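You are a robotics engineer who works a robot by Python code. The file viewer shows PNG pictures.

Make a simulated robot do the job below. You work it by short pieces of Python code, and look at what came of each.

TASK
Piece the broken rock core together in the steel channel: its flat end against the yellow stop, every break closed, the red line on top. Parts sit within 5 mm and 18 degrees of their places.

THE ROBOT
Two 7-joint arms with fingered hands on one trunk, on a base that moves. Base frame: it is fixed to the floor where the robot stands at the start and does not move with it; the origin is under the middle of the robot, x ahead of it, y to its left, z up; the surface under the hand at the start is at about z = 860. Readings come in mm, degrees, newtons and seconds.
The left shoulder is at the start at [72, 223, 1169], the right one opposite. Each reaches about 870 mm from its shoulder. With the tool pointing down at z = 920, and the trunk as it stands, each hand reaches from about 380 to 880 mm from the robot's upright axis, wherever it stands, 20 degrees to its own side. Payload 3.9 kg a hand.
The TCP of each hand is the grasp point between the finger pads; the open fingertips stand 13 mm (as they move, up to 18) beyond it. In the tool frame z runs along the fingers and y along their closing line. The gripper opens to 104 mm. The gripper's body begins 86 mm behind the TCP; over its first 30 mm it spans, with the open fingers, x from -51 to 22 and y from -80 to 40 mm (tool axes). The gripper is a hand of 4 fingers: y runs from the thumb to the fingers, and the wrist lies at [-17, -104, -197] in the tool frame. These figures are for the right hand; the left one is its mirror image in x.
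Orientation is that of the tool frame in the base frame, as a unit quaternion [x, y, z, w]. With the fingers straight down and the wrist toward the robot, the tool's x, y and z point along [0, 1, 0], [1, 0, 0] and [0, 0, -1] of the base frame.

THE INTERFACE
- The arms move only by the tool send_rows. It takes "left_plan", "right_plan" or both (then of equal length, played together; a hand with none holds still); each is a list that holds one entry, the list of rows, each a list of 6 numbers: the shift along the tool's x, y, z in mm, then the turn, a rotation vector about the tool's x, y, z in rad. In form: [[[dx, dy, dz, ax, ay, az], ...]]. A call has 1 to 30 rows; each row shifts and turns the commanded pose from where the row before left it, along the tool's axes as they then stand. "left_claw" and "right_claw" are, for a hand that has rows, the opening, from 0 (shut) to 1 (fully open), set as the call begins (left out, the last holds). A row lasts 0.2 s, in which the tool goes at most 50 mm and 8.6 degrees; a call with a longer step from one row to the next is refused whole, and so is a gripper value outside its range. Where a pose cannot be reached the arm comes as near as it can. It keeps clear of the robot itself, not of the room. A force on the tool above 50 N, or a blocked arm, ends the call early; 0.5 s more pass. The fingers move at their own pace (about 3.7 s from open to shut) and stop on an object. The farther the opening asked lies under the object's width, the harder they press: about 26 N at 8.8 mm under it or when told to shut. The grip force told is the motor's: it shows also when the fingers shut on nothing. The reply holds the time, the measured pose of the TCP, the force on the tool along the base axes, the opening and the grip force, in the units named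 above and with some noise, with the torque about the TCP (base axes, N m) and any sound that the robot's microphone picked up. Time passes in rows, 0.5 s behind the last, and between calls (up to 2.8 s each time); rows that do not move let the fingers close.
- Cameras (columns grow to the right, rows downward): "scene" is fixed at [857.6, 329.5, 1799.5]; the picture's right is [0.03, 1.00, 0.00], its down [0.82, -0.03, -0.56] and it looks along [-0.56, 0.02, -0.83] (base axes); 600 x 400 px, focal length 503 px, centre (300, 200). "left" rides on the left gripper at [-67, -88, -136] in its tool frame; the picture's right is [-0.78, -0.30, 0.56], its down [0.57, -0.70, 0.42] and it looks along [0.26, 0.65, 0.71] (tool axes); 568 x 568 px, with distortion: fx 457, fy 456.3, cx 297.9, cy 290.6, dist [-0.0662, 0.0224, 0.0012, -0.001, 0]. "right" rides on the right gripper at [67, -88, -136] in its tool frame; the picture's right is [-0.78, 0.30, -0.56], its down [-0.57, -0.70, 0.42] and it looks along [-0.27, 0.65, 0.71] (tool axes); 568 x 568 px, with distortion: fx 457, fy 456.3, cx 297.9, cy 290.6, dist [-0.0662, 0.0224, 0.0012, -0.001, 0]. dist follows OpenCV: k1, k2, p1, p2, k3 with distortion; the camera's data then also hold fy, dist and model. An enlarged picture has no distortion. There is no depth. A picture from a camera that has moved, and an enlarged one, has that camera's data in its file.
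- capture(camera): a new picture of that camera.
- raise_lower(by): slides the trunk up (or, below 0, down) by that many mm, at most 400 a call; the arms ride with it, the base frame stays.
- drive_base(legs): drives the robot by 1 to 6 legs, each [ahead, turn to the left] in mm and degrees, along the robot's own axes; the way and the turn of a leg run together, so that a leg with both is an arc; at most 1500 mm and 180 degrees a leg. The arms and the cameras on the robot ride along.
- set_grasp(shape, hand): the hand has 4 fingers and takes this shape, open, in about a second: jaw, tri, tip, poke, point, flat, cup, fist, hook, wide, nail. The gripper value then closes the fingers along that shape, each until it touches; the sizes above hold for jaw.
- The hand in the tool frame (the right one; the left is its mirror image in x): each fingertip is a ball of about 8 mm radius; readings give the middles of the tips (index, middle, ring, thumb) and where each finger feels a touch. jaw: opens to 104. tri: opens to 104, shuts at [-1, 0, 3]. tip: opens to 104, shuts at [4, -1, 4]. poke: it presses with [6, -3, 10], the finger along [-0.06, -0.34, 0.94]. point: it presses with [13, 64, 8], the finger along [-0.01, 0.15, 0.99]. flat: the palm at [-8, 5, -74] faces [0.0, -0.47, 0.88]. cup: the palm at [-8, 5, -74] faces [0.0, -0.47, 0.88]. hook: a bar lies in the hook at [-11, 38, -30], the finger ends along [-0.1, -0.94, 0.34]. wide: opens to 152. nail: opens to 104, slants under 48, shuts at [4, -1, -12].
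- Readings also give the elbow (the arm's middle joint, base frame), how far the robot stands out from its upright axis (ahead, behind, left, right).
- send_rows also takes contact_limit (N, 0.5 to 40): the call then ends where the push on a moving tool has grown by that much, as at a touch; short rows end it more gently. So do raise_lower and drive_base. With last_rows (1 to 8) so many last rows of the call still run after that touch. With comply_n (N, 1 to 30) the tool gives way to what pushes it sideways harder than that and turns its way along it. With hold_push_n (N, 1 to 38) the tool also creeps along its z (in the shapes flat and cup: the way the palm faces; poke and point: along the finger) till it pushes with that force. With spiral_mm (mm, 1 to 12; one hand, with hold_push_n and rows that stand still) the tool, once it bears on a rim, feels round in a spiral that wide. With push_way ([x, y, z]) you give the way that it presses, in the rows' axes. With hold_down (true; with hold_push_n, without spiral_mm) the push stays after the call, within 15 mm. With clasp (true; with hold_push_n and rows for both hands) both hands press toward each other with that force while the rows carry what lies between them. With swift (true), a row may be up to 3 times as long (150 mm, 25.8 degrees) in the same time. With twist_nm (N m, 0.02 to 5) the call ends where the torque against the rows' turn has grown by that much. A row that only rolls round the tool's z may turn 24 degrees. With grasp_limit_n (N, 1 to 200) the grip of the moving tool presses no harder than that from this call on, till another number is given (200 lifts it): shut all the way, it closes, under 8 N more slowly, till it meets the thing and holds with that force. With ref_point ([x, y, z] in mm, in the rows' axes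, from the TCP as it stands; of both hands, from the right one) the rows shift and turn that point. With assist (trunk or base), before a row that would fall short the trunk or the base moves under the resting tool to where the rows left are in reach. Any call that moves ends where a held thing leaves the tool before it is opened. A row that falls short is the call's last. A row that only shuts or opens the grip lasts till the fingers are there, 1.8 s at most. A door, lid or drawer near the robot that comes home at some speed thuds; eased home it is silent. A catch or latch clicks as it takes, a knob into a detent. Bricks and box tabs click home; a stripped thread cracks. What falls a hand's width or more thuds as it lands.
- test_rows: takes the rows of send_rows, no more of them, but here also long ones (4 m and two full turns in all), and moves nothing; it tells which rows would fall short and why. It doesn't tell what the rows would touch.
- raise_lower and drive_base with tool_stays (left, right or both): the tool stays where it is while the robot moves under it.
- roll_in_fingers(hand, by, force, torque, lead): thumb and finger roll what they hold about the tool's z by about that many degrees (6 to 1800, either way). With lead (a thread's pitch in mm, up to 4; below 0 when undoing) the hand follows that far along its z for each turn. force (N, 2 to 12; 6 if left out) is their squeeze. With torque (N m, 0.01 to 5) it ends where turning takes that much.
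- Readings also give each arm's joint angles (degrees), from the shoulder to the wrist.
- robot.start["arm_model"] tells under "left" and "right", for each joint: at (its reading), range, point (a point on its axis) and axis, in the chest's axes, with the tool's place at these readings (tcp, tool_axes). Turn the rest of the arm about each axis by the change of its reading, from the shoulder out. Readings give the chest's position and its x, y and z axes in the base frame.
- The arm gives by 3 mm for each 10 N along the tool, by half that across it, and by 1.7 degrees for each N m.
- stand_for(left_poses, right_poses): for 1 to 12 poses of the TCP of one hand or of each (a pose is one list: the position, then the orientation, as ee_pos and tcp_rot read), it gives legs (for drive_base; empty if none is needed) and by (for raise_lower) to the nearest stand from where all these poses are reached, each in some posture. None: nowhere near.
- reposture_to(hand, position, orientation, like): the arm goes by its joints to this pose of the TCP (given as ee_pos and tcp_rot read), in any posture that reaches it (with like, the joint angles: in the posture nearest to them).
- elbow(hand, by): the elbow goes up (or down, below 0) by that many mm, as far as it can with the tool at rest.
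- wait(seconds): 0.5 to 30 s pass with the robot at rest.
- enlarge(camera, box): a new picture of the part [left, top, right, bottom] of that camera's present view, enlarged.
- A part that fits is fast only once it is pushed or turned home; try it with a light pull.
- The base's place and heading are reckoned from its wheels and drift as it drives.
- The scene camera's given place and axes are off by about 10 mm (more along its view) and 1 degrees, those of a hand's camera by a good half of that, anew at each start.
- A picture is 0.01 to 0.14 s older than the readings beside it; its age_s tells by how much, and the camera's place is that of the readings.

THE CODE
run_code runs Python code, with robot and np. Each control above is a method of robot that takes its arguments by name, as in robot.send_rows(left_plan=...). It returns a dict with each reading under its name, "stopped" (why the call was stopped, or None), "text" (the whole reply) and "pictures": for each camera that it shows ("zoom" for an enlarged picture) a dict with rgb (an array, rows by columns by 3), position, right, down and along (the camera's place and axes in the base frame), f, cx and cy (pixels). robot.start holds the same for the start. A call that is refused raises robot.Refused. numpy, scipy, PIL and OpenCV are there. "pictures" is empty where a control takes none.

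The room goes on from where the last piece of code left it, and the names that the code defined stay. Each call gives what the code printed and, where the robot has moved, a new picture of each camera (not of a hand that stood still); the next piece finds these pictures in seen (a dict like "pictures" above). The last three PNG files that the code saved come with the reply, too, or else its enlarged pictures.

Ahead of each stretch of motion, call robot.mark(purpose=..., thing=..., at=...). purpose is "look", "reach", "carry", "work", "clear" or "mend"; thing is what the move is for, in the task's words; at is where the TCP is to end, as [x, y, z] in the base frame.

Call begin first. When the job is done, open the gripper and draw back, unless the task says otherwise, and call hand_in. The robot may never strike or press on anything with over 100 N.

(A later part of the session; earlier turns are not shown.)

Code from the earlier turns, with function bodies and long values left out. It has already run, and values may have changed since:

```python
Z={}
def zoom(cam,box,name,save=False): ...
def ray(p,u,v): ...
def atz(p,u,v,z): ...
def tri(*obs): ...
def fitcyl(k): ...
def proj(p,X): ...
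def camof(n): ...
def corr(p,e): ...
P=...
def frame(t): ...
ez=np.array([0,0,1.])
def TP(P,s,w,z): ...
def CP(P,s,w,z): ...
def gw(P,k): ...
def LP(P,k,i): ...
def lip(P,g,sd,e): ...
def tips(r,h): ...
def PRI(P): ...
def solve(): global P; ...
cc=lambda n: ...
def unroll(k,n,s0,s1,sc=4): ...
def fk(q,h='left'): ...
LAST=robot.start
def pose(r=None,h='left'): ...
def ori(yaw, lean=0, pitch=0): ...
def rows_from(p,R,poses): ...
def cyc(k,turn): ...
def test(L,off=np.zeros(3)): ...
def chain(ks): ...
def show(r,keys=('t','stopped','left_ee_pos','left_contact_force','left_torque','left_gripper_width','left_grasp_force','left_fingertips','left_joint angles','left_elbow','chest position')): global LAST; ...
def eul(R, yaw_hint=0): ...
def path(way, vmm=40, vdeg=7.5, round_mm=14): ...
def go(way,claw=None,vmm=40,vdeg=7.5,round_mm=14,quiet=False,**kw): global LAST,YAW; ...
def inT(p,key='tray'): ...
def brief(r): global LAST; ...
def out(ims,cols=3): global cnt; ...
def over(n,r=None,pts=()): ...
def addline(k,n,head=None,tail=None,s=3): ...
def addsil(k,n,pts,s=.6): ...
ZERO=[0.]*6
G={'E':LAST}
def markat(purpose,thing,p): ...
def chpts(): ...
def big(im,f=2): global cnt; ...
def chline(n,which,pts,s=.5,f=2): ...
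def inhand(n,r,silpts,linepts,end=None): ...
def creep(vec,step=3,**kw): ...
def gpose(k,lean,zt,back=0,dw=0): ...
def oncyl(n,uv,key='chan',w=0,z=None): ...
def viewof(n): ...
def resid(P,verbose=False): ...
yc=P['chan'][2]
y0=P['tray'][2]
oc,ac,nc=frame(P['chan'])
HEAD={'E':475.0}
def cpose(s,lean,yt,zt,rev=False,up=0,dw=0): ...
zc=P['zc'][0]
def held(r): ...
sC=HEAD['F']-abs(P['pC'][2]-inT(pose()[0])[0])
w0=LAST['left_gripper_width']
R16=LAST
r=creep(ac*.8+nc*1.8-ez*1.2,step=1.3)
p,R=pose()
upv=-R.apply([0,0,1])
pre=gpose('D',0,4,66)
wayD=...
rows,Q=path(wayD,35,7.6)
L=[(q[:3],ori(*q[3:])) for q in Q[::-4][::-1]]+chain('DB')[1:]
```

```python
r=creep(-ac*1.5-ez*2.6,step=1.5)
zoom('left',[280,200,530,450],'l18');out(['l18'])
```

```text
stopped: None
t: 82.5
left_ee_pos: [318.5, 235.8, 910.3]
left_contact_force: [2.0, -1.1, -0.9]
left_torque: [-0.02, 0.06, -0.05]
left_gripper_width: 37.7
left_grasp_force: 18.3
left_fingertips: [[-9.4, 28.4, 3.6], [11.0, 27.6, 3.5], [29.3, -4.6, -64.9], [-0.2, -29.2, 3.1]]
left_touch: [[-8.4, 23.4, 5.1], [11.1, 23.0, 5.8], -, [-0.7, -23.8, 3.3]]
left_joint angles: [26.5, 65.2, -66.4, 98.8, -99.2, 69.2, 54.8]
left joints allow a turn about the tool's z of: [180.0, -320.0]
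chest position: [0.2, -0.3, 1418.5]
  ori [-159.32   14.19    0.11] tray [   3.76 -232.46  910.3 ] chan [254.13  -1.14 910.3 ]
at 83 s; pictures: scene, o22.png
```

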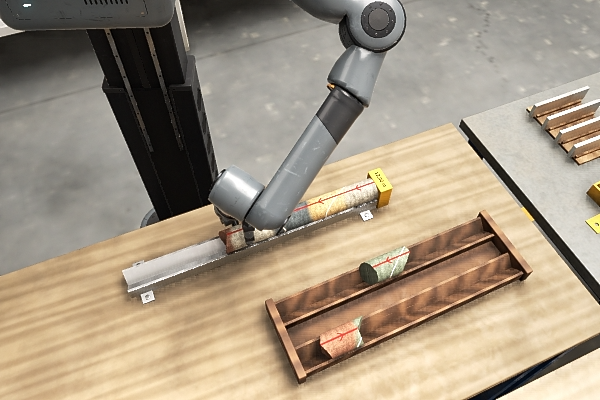

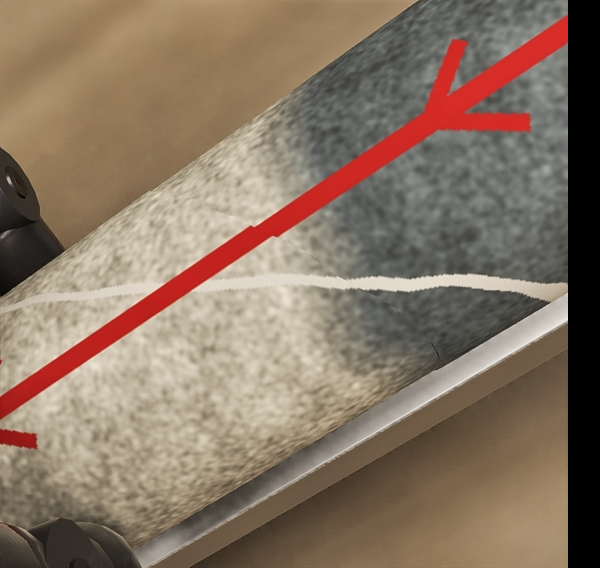

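```python
p,R=pose();upv=-R.apply([0,0,1])
markat('clear','white core piece',p+upv*50)
r=robot.send_rows(left_plan=[[ZERO]],left_claw=0.73);brief(r)
zoom('left',[280,200,530,450],'l19')
markat('reach','red core piece',gpose('D',0,4))
r=go(wayD,vmm=35,vdeg=7.6)
zoom('scene',[212,188,308,252],'s20');zoom('left',[250,280,530,560],'l20');R20=LAST
out(['l19','s20',over('l20',pts=[LP(P,'D',0),LP(P,'D',1)])])
print(robot.test_rows(left_plan=[rows_from(*pose(),chain('DB')[1:])])['text'])
```

```text
t: 83.9
left_ee_pos: [318.8, 234.8, 908.9]
left_contact_force: [-0.6, 0.1, -0.6]
left_mean force: [0.09, -0.11, 0.35]
left_torque: [-0.01, -0.02, -0.01]
left_gripper_width: 77.8
left_grasp_force: 0.1
left_fingertips: [[-11.1, 46.3, 3.8], [10.7, 45.7, 4.5], [30.1, -7.0, -54.7], [0.3, -47.3, 3.2]]
left_joint angles: [26.5, 65.0, -66.5, 98.6, -99.4, 69.1, 54.8]
left joints allow a turn about the tool's z of: [180.0, -320.0]
chest position: [0.2, -0.2, 1418.5]
  ori [-159.32   14.35    0.14] tray [   2.72 -232.55  908.9 ] chan [253.09  -1.21 908.9 ] 

t: 90.9
left_ee_pos: [549.6, 415.7, 972.8]
left_contact_force: [-0.2, 0.1, -0.2]
left_torque: [0.0, -0.01, 0.02]
left_gripper_width: 77.9
left_grasp_force: 0.1
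left_fingertips: [[-11.1, 46.3, 3.8], [10.7, 45.7, 4.5], [30.2, -7.2, -54.3], [0.3, -47.3, 3.2]]
left_joint angles: [66.1, 79.2, -119.7, 96.9, 9.5, -29.4, 122.5]
left joints allow a turn about the tool's z of: [120.0, -150.0]
chest position: [0.7, 0.2, 1419.1]
  ori [21.28 -0.16 -0.03] tray [ 85.48  48.78 972.8 ] chan [340.86 278.59 972.8 ] 

every row is in reach
left fingertips at the last pose, as now bent (base frame): [[426.0, 87.0, 989.0], [418.0, 107.0, 989.0], [362.0, 106.0, 1047.0], [335.0, 64.0, 990.0]]
at 91 s; pictures: scene, left, o23.png
```

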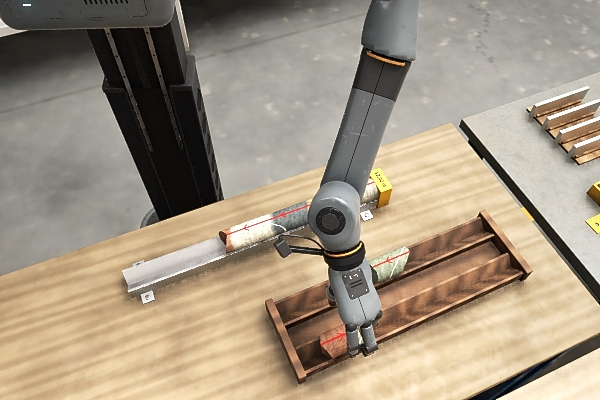

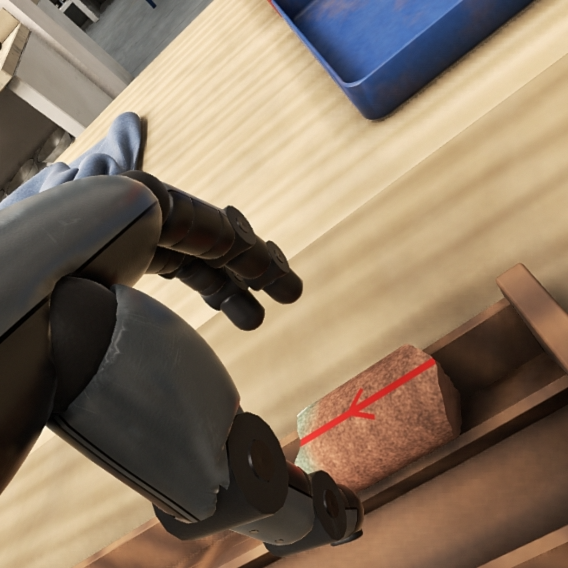

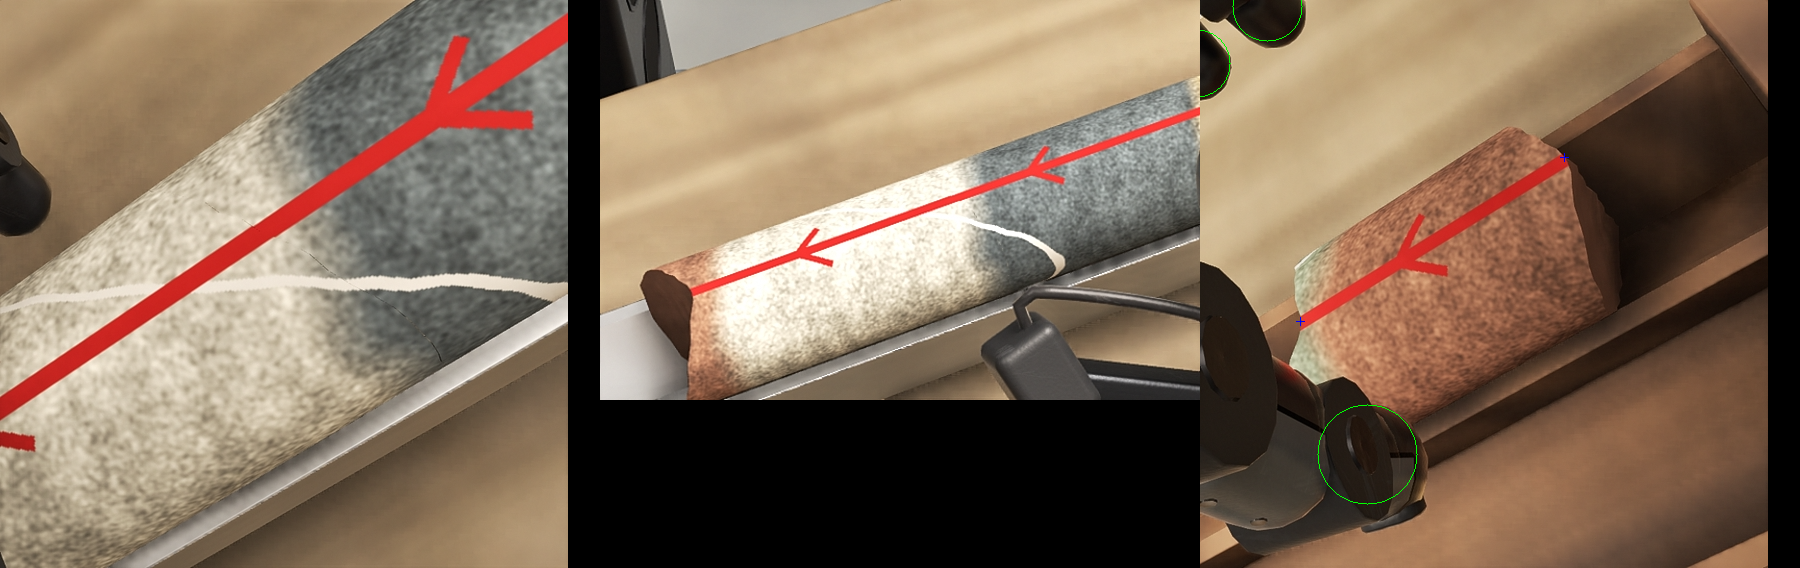

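```python
HEAD['C']=oncyl('s20',(92,292),z=zc)[0];print(oncyl('s20',(92,292),z=zc))
r=go([(gpose('D',0,4,dw=.5),y0,0)],vmm=20)
r=robot.send_rows(left_plan=[[ZERO,ZERO]],left_claw=0.3);brief(r);G['D']=r
sD=HEAD['C']-abs(P['pD'][2]-inT(pose()[0])[0]);print('target s',sD)
if held(r):
    markat('carry','red core piece',cpose(sD,0,0,4,rev=True))
    p,_=pose();pre=cpose(sD-25,0,-.5,4,rev=True,up=32)
    r=go([(p+ez*42,y0,0),(np.r_[(p+(pre-p)*.06)[:2],988],y0-12,0),(np.r_[(p+(pre-p)*.95)[:2],985],yc-172,0),(pre,yc-180,0)],vmm=25,vdeg=7.4)
    zoom('left',[200,190,480,470],'l21');zoom('scene',[170,198,266,262],'s21');zoom('left',[348,150,568,370],'l21b');R21=LAST
    out([over('l21'),over('s21'),over('l21b',pts=[CP(P,HEAD['C'],0,zc+23.6)])])
```

```text
[215.4   -0.12]
t: 92.9
left_ee_pos: [550.0, 412.9, 905.7]
left_contact_force: [0.5, -0.1, 0.0]
left_torque: [0.02, 0.02, 0.0]
left_gripper_width: 77.9
left_grasp_force: 0.1
left_fingertips: [[-11.1, 46.3, 3.8], [10.7, 45.7, 4.5], [30.2, -7.2, -54.3], [0.3, -47.3, 3.2]]
left_joint angles: [55.0, 69.9, -113.6, 84.3, 2.7, -27.7, 129.2]
left joints allow a turn about the tool's z of: [90.0, -120.0]
chest position: [0.7, 0.2, 1419.1]
  ori [21.76 -0.25  0.03] tray [ 82.73  48.11 905.7 ] chan [338.1  277.98 905.7 ] 

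t: 94.6
left_ee_pos: [550.8, 412.7, 905.0]
left_contact_force: [2.1, 0.4, -0.7]
left_mean force: [1.09, 0.53, 0.16]
left_torque: [-0.03, 0.03, 0.01]
left_gripper_width: 38.3
left_grasp_force: 22.6
left_fingertips: [[-9.0, 27.7, 4.5], [10.8, 27.9, 4.4], [29.4, -7.2, -61.5], [1.1, -29.9, 3.1]]
left_touch: [[-8.4, 24.1, 3.7], [10.9, 23.3, 4.8], -, [0.5, -23.6, 2.1]]
left_joint angles: [55.0, 69.9, -113.6, 84.2, 2.7, -27.6, 129.2]
left joints allow a turn about the tool's z of: [90.0, -120.0]
chest position: [1.6, 0.1, 1420.0]
  ori [21.76 -0.25  0.03] tray [ 82.25  48.78 905.  ] chan [337.63 278.65 905.  ] 

target s 173.99941139644204
t: 100.9
left_ee_pos: [356.2, 139.3, 941.3]
left_contact_force: [-0.7, 0.1, -3.2]
left_torque: [0.01, 0.0, -0.01]
left_gripper_width: 38.0
left_grasp_force: 20.4
left_fingertips: [[-8.8, 27.3, 4.6], [11.0, 28.2, 3.8], [29.5, -4.7, -65.2], [0.7, -29.6, 2.2]]
left_touch: [[-9.2, 22.2, 4.3], [10.9, 23.2, 4.2], -, [0.8, -25.3, 3.3]]
left_joint angles: [59.5, 51.0, -99.6, 84.4, -64.1, 66.3, 51.4]
left joints allow a turn about the tool's z of: [200.0, -240.0]
chest position: [0.6, 0.7, 1418.9]
  ori [-158.81   -0.25    0.03] tray [ -99.84 -233.1   941.3 ] chan [150.53   0.07 941.3 ]
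at 101 s; pictures: scene, left, o24.png
```

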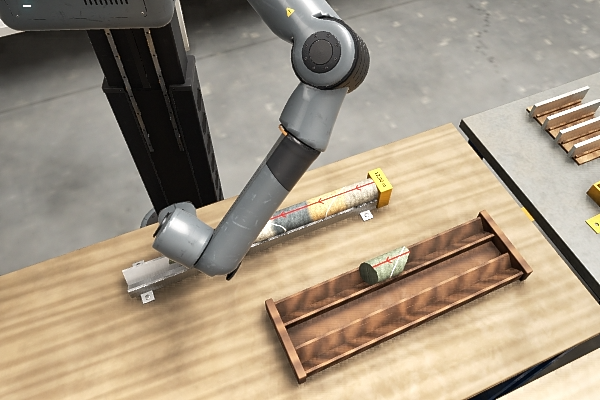

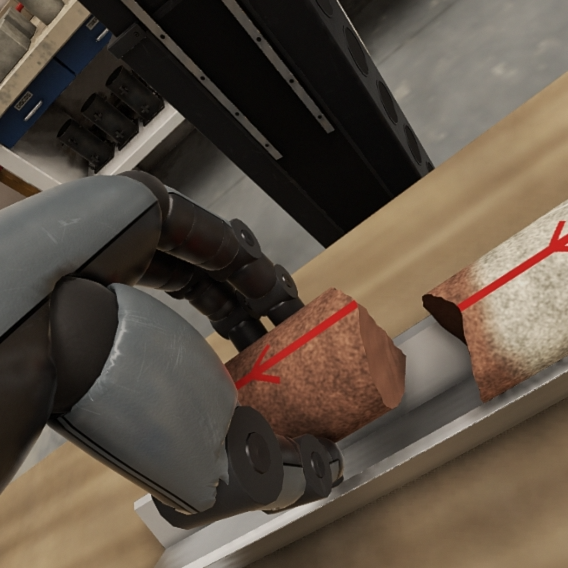

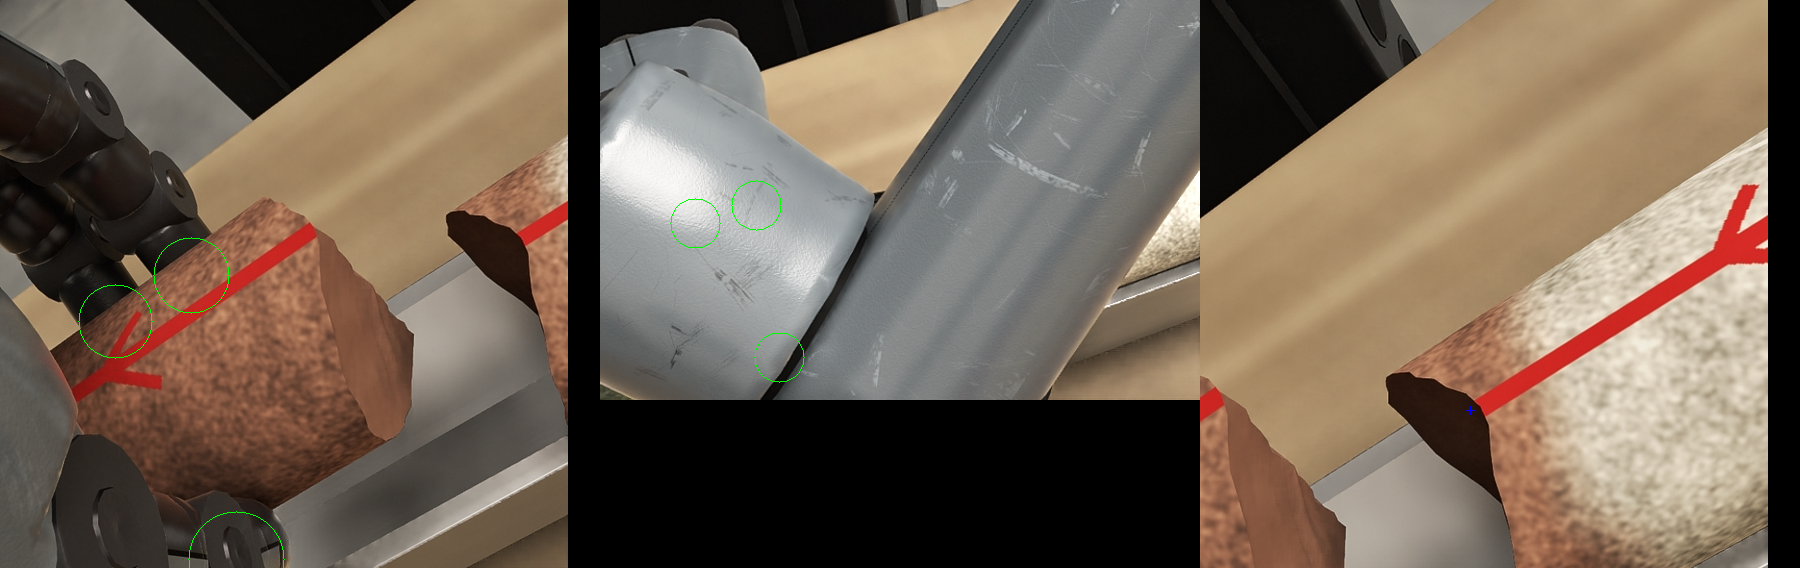

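```python
ih=inhand('l21',R21,[(264,200),(60,342),(385,440),(285,500)],[(312,229),(200,305)])
print(oncyl('l21b',(281,405),z=zc))
r=go([(cpose(sD-9,0,-1,4,rev=True,up=5.5,dw=.5),yc-180,0)],vmm=15)
r=creep([0,0,-9],step=1.5,contact_limit=3.2)
if pose()[0][2]<909:
    markat('work','red core piece, closing the break',cpose(sD,0,-1,4,rev=True))
    r=creep(ac*16.5-ez*.8,step=1.5,contact_limit=4.5)
zoom('left',[260,200,510,450],'l22');out(['l22'])
```

```text
in hand y,z,yaw,pitch,roll,end x [  1.21   3.71  -0.16   1.39   0.79 -41.04] rms 0.2
[217.1   0.6]
t: 102.1
left_ee_pos: [351.4, 151.4, 912.7]
left_contact_force: [-0.6, -0.2, -3.4]
left_torque: [-0.01, 0.0, 0.05]
left_gripper_width: 38.0
left_grasp_force: 20.1
left_fingertips: [[-8.8, 27.3, 4.6], [11.0, 28.2, 3.8], [29.5, -4.7, -65.2], [0.7, -29.6, 2.2]]
left_touch: [[-8.9, 21.9, 3.9], [11.4, 22.5, 3.9], -, [0.9, -24.8, 3.1]]
left_joint angles: [56.7, 49.8, -100.4, 80.8, -65.0, 64.8, 47.9]
left joints allow a turn about the tool's z of: [200.0, -250.0]
chest position: [0.5, 1.0, 1418.9]
  ori [-159.22   -0.12    0.22] tray [ -86.82 -233.09  912.7 ] chan [163.55  -0.15 912.7 ] 

stopped: stopped in row 6 (left hand): the force on the tool changed by as much as was asked; the commanded pose now lies on the row's line, as far along as the tool got
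t: 104.0
left_ee_pos: [352.0, 150.6, 904.6]
left_contact_force: [0.9, -0.1, -2.0]
left_torque: [0.01, 0.0, 0.04]
left_gripper_width: 38.0
left_grasp_force: 20.3
left_fingertips: [[-8.8, 27.3, 4.6], [11.0, 28.2, 3.8], [29.5, -4.7, -65.2], [0.7, -29.6, 2.2]]
left_touch: [[-8.6, 21.7, 3.5], [10.9, 22.3, 3.9], -, [1.5, -24.9, 3.4]]
left_joint angles: [56.2, 48.9, -100.4, 79.5, -65.0, 64.6, 47.3]
left joints allow a turn about the tool's z of: [200.0, -250.0]
chest position: [0.5, 0.8, 1418.9]
stopped in row 6 (left hand): the force on the tool changed by as much as was asked; the commanded pose now lies on the row's line, as far along as the tool got
  ori [-159.22   -0.12    0.22] tray [ -87.79 -232.83  904.6 ] chan [162.59   0.13 904.6 ] 

stopped: stopped in row 11 (left hand): the force on the tool changed by as much as was asked; the commanded pose now lies on the row's line, as far along as the tool got
t: 106.7
left_ee_pos: [348.1, 160.7, 906.5]
left_contact_force: [2.2, -1.8, -1.7]
left_torque: [0.0, 0.04, 0.01]
left_gripper_width: 38.0
left_grasp_force: 20.1
left_fingertips: [[-9.3, 28.4, 3.9], [11.0, 28.2, 3.8], [29.5, -4.7, -65.2], [0.5, -29.7, 2.8]]
left_touch: [[-9.4, 23.0, 4.9], [10.9, 23.0, 4.0], -, [-0.5, -24.9, 3.6]]
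left_joint angles: [55.8, 50.7, -100.5, 80.8, -65.3, 64.3, 46.7]
left joints allow a turn about the tool's z of: [200.0, -250.0]
chest position: [1.0, 0.8, 1418.9]
stopped in row 11 (left hand): the force on the tool changed by as much as was asked; the commanded pose now lies on the row's line, as far along as the tool got
  ori [-159.22   -0.06    0.32] tray [ -76.96 -232.72  906.5 ] chan [173.41   0.05 906.5 ]
at 107 s; pictures: scene, left, o25.png
```

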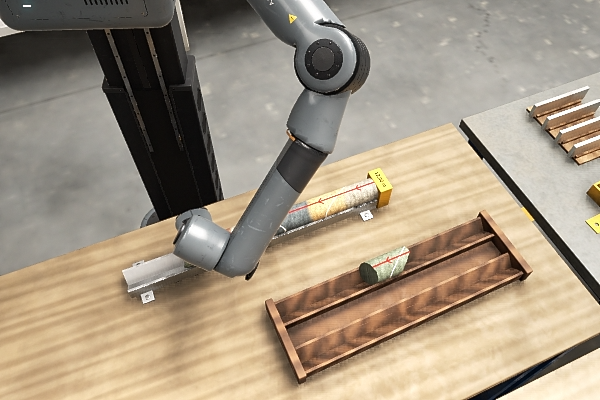

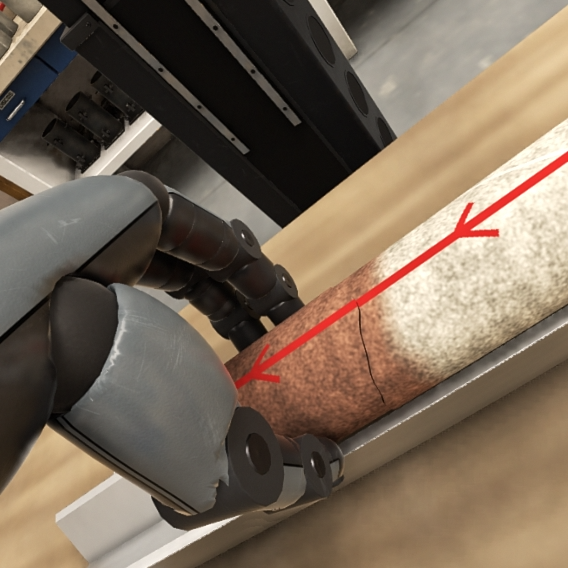

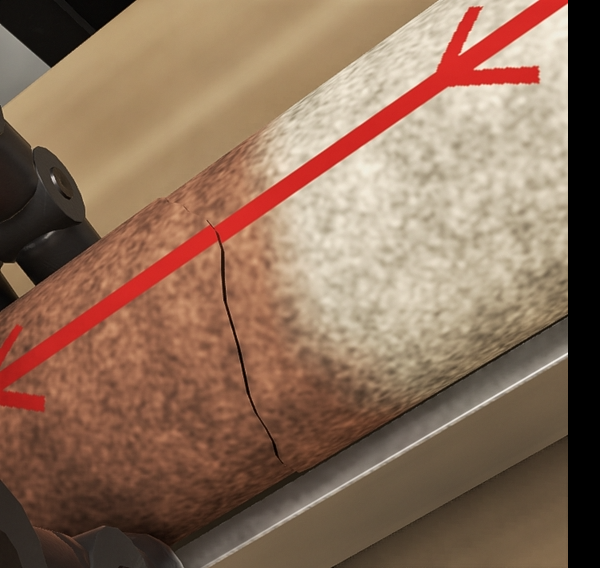

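```python
p,R=pose();upv=-R.apply([0,0,1]);pre=gpose('B',0,4,66)
wayB=[(p+upv*48,yc-180,0),(np.r_[(p+(pre-p)*.05)[:2],990],yc-168,0),(np.r_[(p+(pre-p)*.95)[:2],998],y0-10,0),(pre,y0,0)]
rows,Q=path(wayB,35,7.6)
L=[(q[:3],ori(*q[3:])) for q in Q[::-2][::-1]]+cyc('B',0)[1:]
t=robot.test_rows(left_plan=[rows_from(p,R,L)])['text'];print(t)
assert 'every row' in t
markat('clear','red core piece',p+upv*50)
r=robot.send_rows(left_plan=[[ZERO]],left_claw=0.73);brief(r)
zoom('left',[260,200,510,450],'l23')
markat('reach','green core piece',gpose('B',0,4))
r=go(wayB,vmm=35,vdeg=7.6)
zoom('scene',[175,205,271,269],'s24');zoom('left',[250,280,530,560],'l24');R24=LAST
out(['l23','s24',over('l24',pts=[LP(P,'B',0),LP(P,'B',1)])])
print(robot.test_rows(left_plan=[rows_from(*pose(),chain('B')[1:])])['text'])
```

```text
every row is in reach
left fingertips at the last pose, as now bent (base frame): [[406.0, 83.0, 989.0], [399.0, 102.0, 989.0], [361.0, 108.0, 1058.0], [348.0, 72.0, 990.0]]
t: 108.1
left_ee_pos: [346.3, 162.2, 904.5]
left_contact_force: [0.6, 0.2, 0.5]
left_mean force: [1.0, -0.12, -0.03]
left_torque: [0.01, -0.04, 0.02]
left_gripper_width: 77.1
left_grasp_force: 0.1
left_fingertips: [[-11.2, 45.0, 3.8], [11.2, 46.6, 3.7], [29.9, -6.7, -55.4], [0.0, -46.7, 2.5]]
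left_joint angles: [55.7, 50.5, -100.6, 80.6, -65.4, 64.3, 46.7]
left joints allow a turn about the tool's z of: [200.0, -250.0]
chest position: [0.3, 0.7, 1418.9]
  ori [-159.22    0.04    0.25] tray [ -74.9  -233.84  904.5 ] chan [175.45  -1.11 904.5 ] 

t: 114.1
left_ee_pos: [409.5, 511.2, 975.3]
left_contact_force: [-0.1, 0.2, -0.1]
left_torque: [-0.02, 0.0, -0.02]
left_gripper_width: 77.1
left_grasp_force: 0.0
left_fingertips: [[-11.2, 45.0, 3.8], [11.2, 46.6, 3.7], [30.7, -7.0, -53.9], [0.0, -46.7, 2.5]]
left_joint angles: [-30.8, 66.4, -7.8, 108.3, 21.1, -35.9, 58.5]
left joints allow a turn about the tool's z of: [30.0, -110.0]
chest position: [1.2, 1.1, 1419.9]
  ori [21.44 -0.03  0.57] tray [226.01 -46.09 975.3 ] chan [479.67 181.22 975.3 ] 

every row is in reach
left fingertips at the last pose, as now bent (base frame): [[424.0, 89.0, 992.0], [417.0, 110.0, 992.0], [360.0, 109.0, 1050.0], [334.0, 66.0, 993.0]]
at 114 s; pictures: scene, left, o26.png
```

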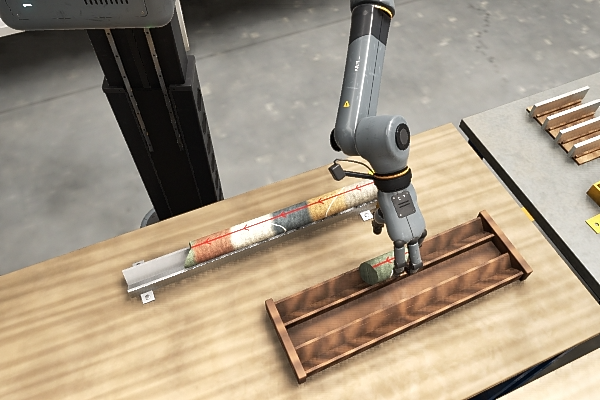

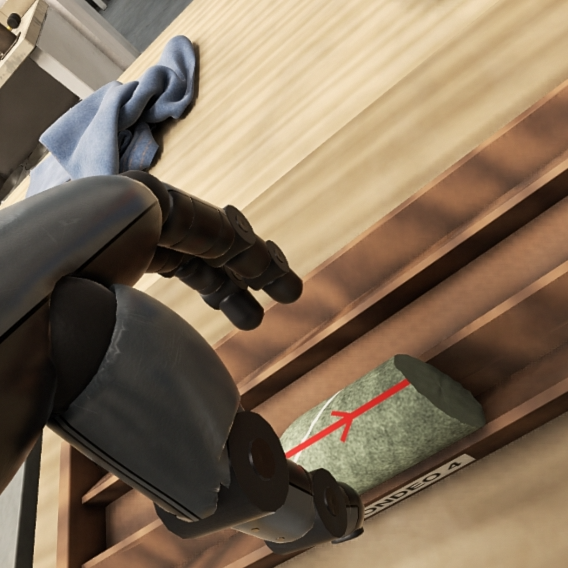

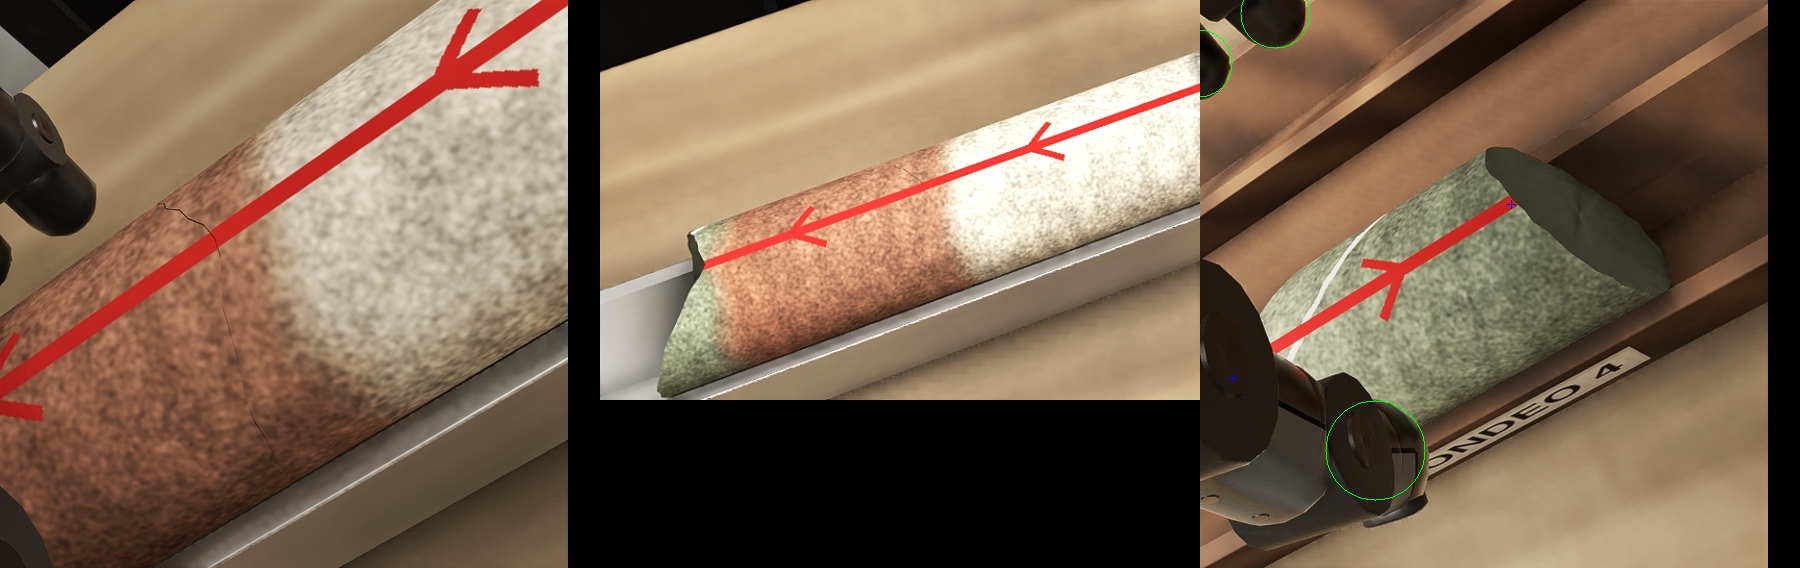

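```python
HEAD['D']=oncyl('s24',(104,265),z=zc)[0];print(oncyl('s24',(104,265),z=zc))
r=go([(gpose('B',0,4,dw=.8),y0,0)],vmm=20)
r=robot.send_rows(left_plan=[[ZERO,ZERO]],left_claw=0.3);brief(r);G['B']=r
sB=HEAD['D']-abs(P['pB'][2]-inT(pose()[0])[0]);print('target s',sB)
if held(r):
    markat('carry','green core piece',cpose(sB,0,0,4))
    p,_=pose();pre=cpose(sB-25,0,-.5,4,up=32)
    r=go([(p+ez*42,y0,0),(np.r_[(p+(pre-p)*.07)[:2],985],y0,0),(np.r_[(p+(pre-p)*.97)[:2],985],yc,0),(pre,yc,0)],vmm=30)
    zoom('left',[200,190,480,470],'l25');zoom('scene',[135,215,231,279],'s25');R25=LAST
    out([over('l25'),over('s25')])
```

```text
[142.34   0.49]
t: 115.5
left_ee_pos: [407.2, 514.3, 905.8]
left_contact_force: [0.5, 0.1, -0.3]
left_torque: [0.0, -0.03, 0.01]
left_gripper_width: 77.1
left_grasp_force: 0.1
left_fingertips: [[-11.2, 45.0, 3.8], [11.2, 46.6, 3.7], [30.7, -7.0, -53.9], [0.0, -46.7, 2.5]]
left_joint angles: [-24.0, 56.7, -14.5, 96.2, 15.1, -30.4, 56.0]
left joints allow a turn about the tool's z of: [30.0, -180.0]
chest position: [1.2, 1.1, 1419.9]
  ori [21.92 -0.1  -0.35] tray [229.74 -47.08 905.8 ] chan [483.39 180.17 905.8 ] 

t: 117.2
left_ee_pos: [408.2, 513.5, 905.5]
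left_contact_force: [3.1, 0.2, 0.6]
left_mean force: [1.14, 0.21, 0.08]
left_torque: [0.04, -0.02, 0.0]
left_gripper_width: 37.1
left_grasp_force: 21.2
left_fingertips: [[-9.2, 28.2, 4.2], [10.4, 27.7, 3.8], [29.6, -5.2, -62.1], [0.0, -29.2, 2.7]]
left_touch: [[-9.1, 24.1, 4.4], [11.5, 22.6, 4.3], -, [-0.2, -23.7, 2.7]]
left_joint angles: [-23.9, 56.7, -14.4, 96.2, 15.0, -30.4, 56.0]
left joints allow a turn about the tool's z of: [30.0, -180.0]
chest position: [0.6, 0.1, 1418.3]
  ori [21.92 -0.13 -0.19] tray [228.63 -46.45 905.5 ] chan [482.28 180.82 905.5 ] 

target s 90.59875325010813
t: 121.6
left_ee_pos: [384.4, 59.9, 938.8]
left_contact_force: [-0.9, 0.6, -4.9]
left_torque: [-0.02, -0.03, -0.01]
left_gripper_width: 38.0
left_grasp_force: 19.1
left_fingertips: [[-8.4, 26.7, 3.6], [11.0, 26.7, 3.2], [29.3, -4.9, -64.3], [0.0, -29.2, 2.7]]
left_touch: [[-9.2, 22.1, 4.5], [11.3, 21.2, 4.3], -, [-1.0, -25.3, 2.6]]
left_joint angles: [-6.1, 19.8, -57.2, 108.4, -30.6, -81.5, 81.3]
left joints allow a turn about the tool's z of: [350.0, -50.0]
chest position: [0.4, 0.0, 1418.3]
  ori [20.62  0.35 -0.1 ] tray [-184.04 -236.25  938.8 ] chan [ 66.29  -1.58 938.8 ]
at 122 s; pictures: scene, left, o27.png
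```

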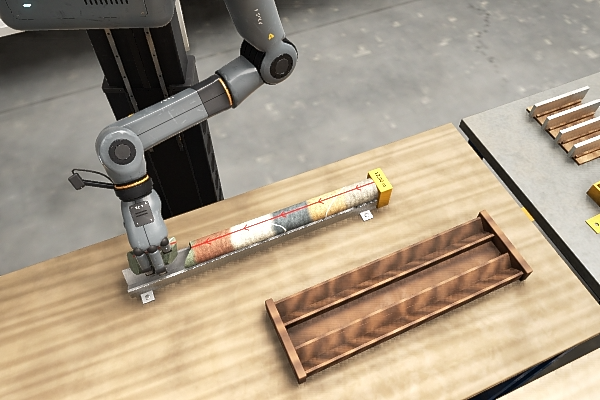

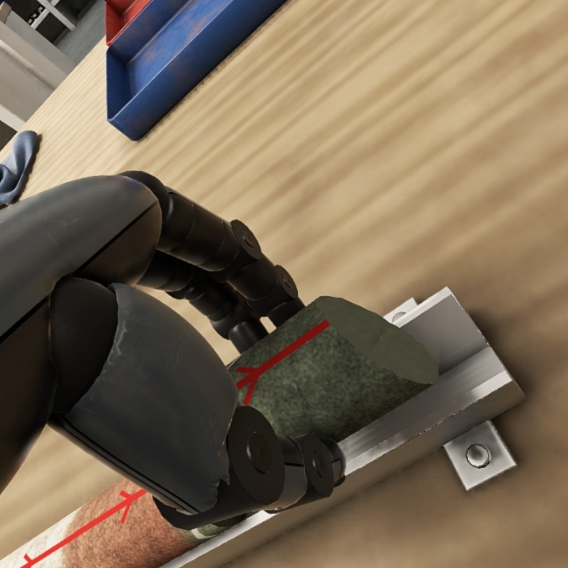

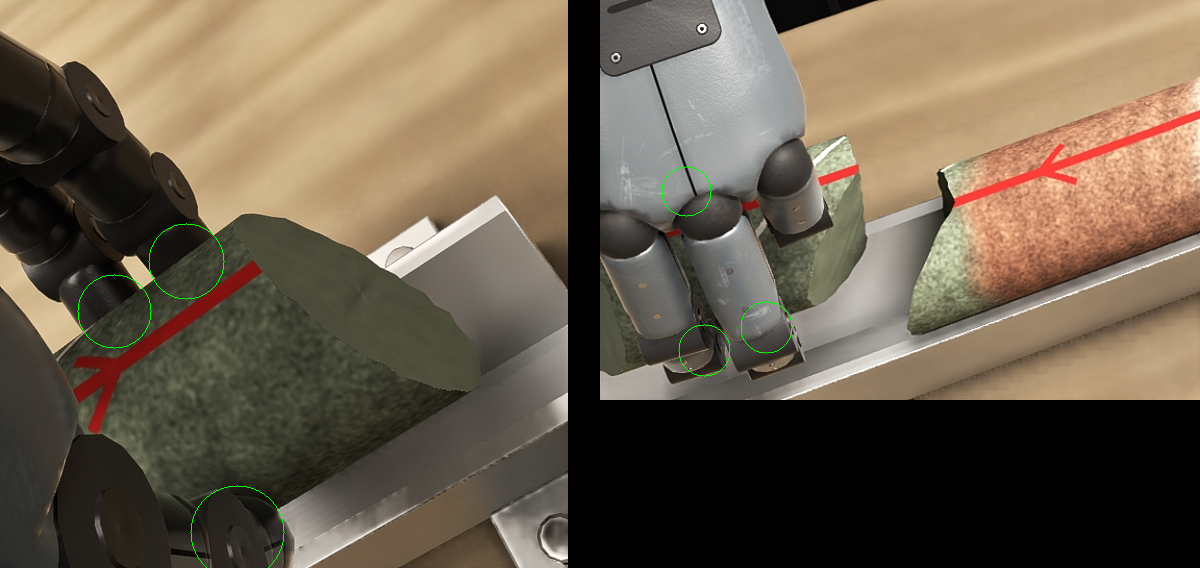

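```python
ih=inhand('l25',R25,[(236,217),(65,350),(470,391),(283,506)],[(259,265),(140,348)])
e=[inT(atz(cc('l25'),*uv,890.1),'chan') for uv in [(497,196),(505,211),(566,397),(568,424)]];print(np.array(e))
dw=float(np.clip(np.mean([a[1] for a in e])-.5,-3,3));print(dw)
r=go([(cpose(sB-10,0,-1.5,4,up=5.5,dw=dw),yc,0)],vmm=15)
r=creep([0,0,-9],step=1.5,contact_limit=3.2)
if pose()[0][2]<909.5:
    markat('work','green core piece, closing the break',cpose(sB,0,-1.5,4))
    r=creep(ac*16.5-ez*.8,step=1.5,contact_limit=5)
zoom('left',[60,398,230,568],'l26');zoom('scene',[140,215,236,279],'s26');out(['l26','s26'])
```

```text
in hand y,z,yaw,pitch,roll,end x [ -3.43   3.86   0.42  -2.76   0.97 -32.15] rms 0.76
[[ -0.09  24.67 890.1 ]
 [  0.41  20.3  890.1 ]
 [ 11.61 -22.11 890.1 ]
 [ 14.11 -26.8  890.1 ]]
-1.485648512109072
t: 123.0
left_ee_pos: [380.9, 74.6, 912.6]
left_contact_force: [0.7, -0.1, -4.3]
left_torque: [-0.02, -0.03, 0.03]
left_gripper_width: 38.0
left_grasp_force: 19.3
left_fingertips: [[-8.4, 26.7, 3.6], [11.0, 26.7, 3.2], [29.3, -4.9, -64.3], [0.0, -29.2, 2.7]]
left_touch: [[-9.3, 21.7, 3.9], [10.7, 21.6, 3.3], -, [0.7, -25.5, 3.0]]
left_joint angles: [-6.9, 22.6, -57.6, 105.9, -31.2, -77.3, 84.5]
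left joints allow a turn about the tool's z of: [110.0, -60.0]
chest position: [1.3, -0.2, 1418.7]
  ori [20.52 -0.25  0.04] tray [-169.09 -234.07  912.6 ] chan [ 81.28   0.34 912.6 ] 

stopped: stopped in row 6 (left hand): the force on the tool changed by as much as was asked; the commanded pose now lies on the row's line, as far along as the tool got
t: 124.7
left_ee_pos: [381.1, 74.9, 908.2]
left_contact_force: [1.5, 0.3, -3.4]
left_torque: [-0.04, -0.03, -0.04]
left_gripper_width: 37.9
left_grasp_force: 19.2
left_fingertips: [[-8.4, 26.7, 3.6], [11.0, 26.7, 3.2], [29.3, -4.9, -64.3], [0.0, -29.2, 2.7]]
left_touch: [[-9.0, 22.4, 4.0], [11.2, 21.7, 3.4], -, [0.2, -25.8, 2.7]]
left_joint angles: [-6.8, 22.4, -57.5, 104.9, -31.3, -76.6, 84.8]
left joints allow a turn about the tool's z of: [110.0, -60.0]
chest position: [1.6, -0.0, 1418.7]
stopped in row 6 (left hand): the force on the tool changed by as much as was asked; the commanded pose now lies on the row's line, as far along as the tool got
  ori [20.52 -0.25  0.04] tray [-168.88 -233.78  908.2 ] chan [ 81.49   0.63 908.2 ] 

stopped: stopped in row 10 (left hand): the force on the tool changed by as much as was asked; the commanded pose now lies on the row's line, as far along as the tool got
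t: 127.3
left_ee_pos: [378.4, 83.8, 908.1]
left_contact_force: [2.8, -0.6, -2.5]
left_torque: [-0.01, -0.01, -0.01]
left_gripper_width: 38.0
left_grasp_force: 20.4
left_fingertips: [[-8.4, 26.7, 3.6], [11.0, 26.7, 3.2], [29.3, -4.9, -64.3], [0.0, -29.2, 2.7]]
left_touch: [[-8.9, 21.9, 3.2], [11.4, 21.8, 3.5], -, [-0.3, -24.4, 3.2]]
left_joint angles: [-7.9, 23.8, -56.9, 106.2, -31.3, -75.9, 84.7]
left joints allow a turn about the tool's z of: [110.0, -60.0]
chest position: [1.8, -0.2, 1418.7]
stopped in row 10 (left hand): the force on the tool changed by as much as was asked; the commanded pose now lies on the row's line, as far along as the tool got
  ori [20.52 -0.28  0.2 ] tray [-159.62 -232.99  908.1 ] chan [ 90.77   1.25 908.1 ]
at 127 s; pictures: scene, left, o28.png
```

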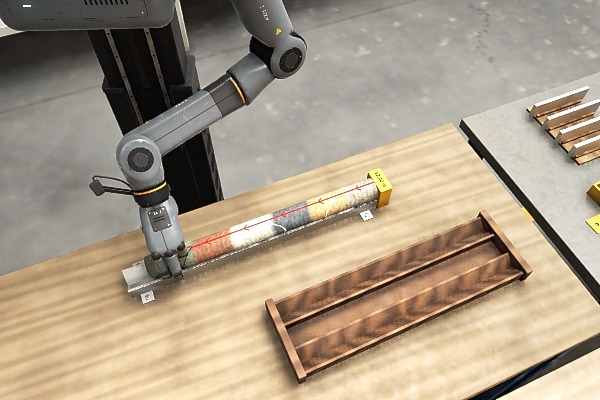

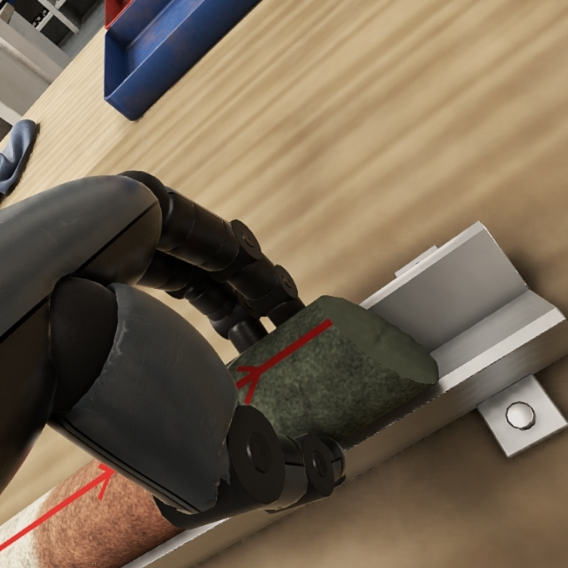

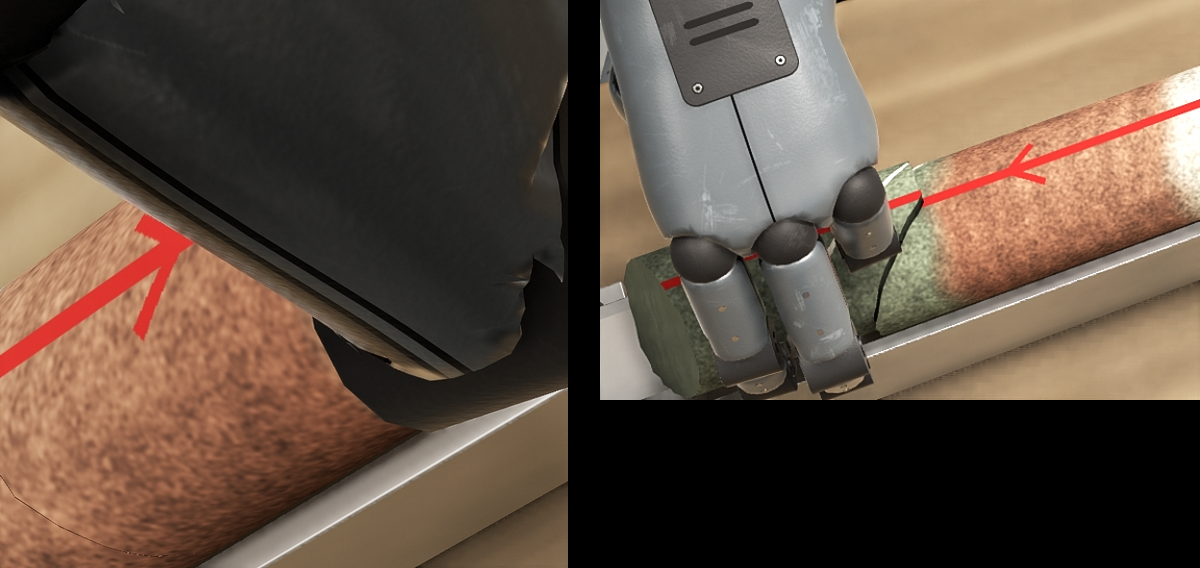

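```python
r=creep(ac*1.0+nc*2.8-ez*2.2,step=1.3)
zoom('scene',[140,215,236,279],'s27');out(['s27'])
```

```text
stopped: None
t: 128.2
left_ee_pos: [379.4, 85.1, 905.0]
left_contact_force: [0.4, -4.7, 0.1]
left_torque: [-0.01, 0.03, -0.01]
left_gripper_width: 38.1
left_grasp_force: 20.6
left_fingertips: [[-8.4, 26.7, 3.6], [11.0, 26.7, 3.2], [29.3, -4.9, -64.3], [0.1, -31.3, 3.3]]
left_touch: [[-8.4, 21.7, 4.0], [10.9, 21.8, 4.6], -, [-0.5, -25.1, 2.8]]
left_joint angles: [-7.8, 23.8, -56.7, 105.8, -30.9, -75.5, 84.7]
left joints allow a turn about the tool's z of: [110.0, -60.0]
chest position: [1.5, -0.6, 1418.7]
  ori [20.62 -0.25  0.04] tray [-158.78 -231.58  905.  ] chan [ 91.63   2.64 905.  ]
at 128 s; pictures: scene, o29.png
```

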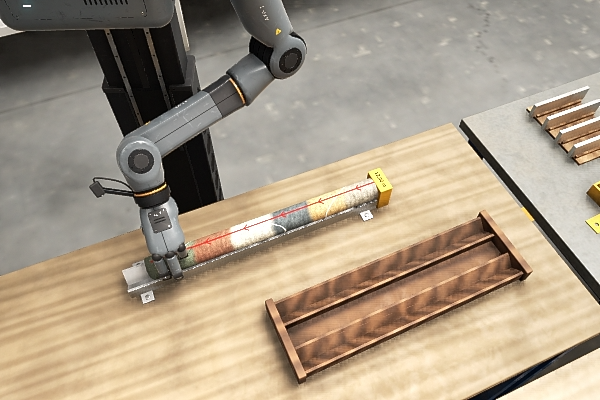

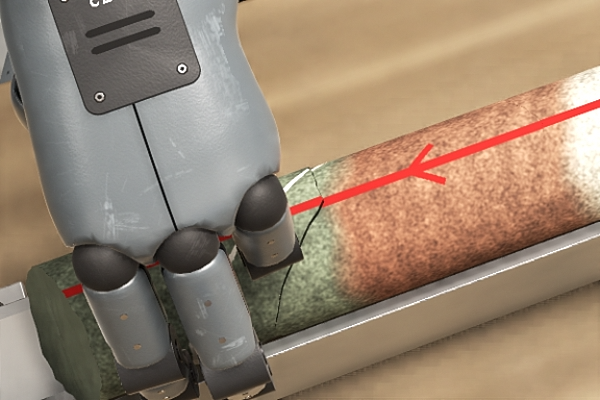

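```python
p,R=pose();fin=p+ez*150
markat('clear','green core piece',fin)
r=robot.send_rows(left_plan=[[ZERO]],left_claw=0.73);brief(r)
p,R=pose()
r=go([(p+ez*150,yc,0)],claw=1.0,vmm=28)
zoom('scene',[135,222,231,286],'sf1');zoom('scene',[218,192,314,256],'sf2');zoom('scene',[300,165,396,229],'sf3')
out(['sf1','sf2','sf3']);zoom('scene',[110,130,410,330],'sf0');big(Z['sf0']['rgb'])
```

```text
t: 130.9
left_ee_pos: [379.6, 85.0, 904.9]
left_contact_force: [-0.2, 0.0, -0.2]
left_mean force: [0.03, -0.3, -0.43]
left_torque: [-0.01, -0.03, 0.02]
left_gripper_width: 77.0
left_grasp_force: 0.0
left_fingertips: [[-11.8, 45.0, 3.9], [10.6, 45.0, 4.3], [29.9, -6.8, -55.0], [0.9, -47.3, 3.2]]
left_joint angles: [-7.7, 23.6, -56.7, 105.6, -31.1, -75.6, 84.7]
left joints allow a turn about the tool's z of: [110.0, -60.0]
chest position: [0.9, -0.2, 1418.7]
  ori [20.62 -0.35  0.1 ] tray [-158.94 -231.44  904.9 ] chan [ 91.47   2.79 904.9 ] 

t: 132.7
left_ee_pos: [380.5, 87.8, 1055.6]
left_contact_force: [-0.1, -0.3, 0.7]
left_torque: [-0.03, -0.01, 0.03]
left_gripper_width: 100.5
left_grasp_force: 0.0
left_fingertips: [[-12.1, 58.8, 3.9], [11.3, 59.7, 4.3], [30.0, -7.1, -53.9], [-0.2, -61.5, 0.9]]
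left_joint angles: [-5.6, 22.1, -53.9, 129.2, -27.5, -97.2, 70.1]
left joints allow a turn about the tool's z of: [300.0, -40.0]
chest position: [1.2, 0.1, 1419.1]
  ori [20.68  0.19 -0.13] tray [-156.68 -229.56 1055.6 ] chan [  93.77    4.62 1055.6 ]
at 133 s; pictures: scene, left, o30.png, o31.png
```

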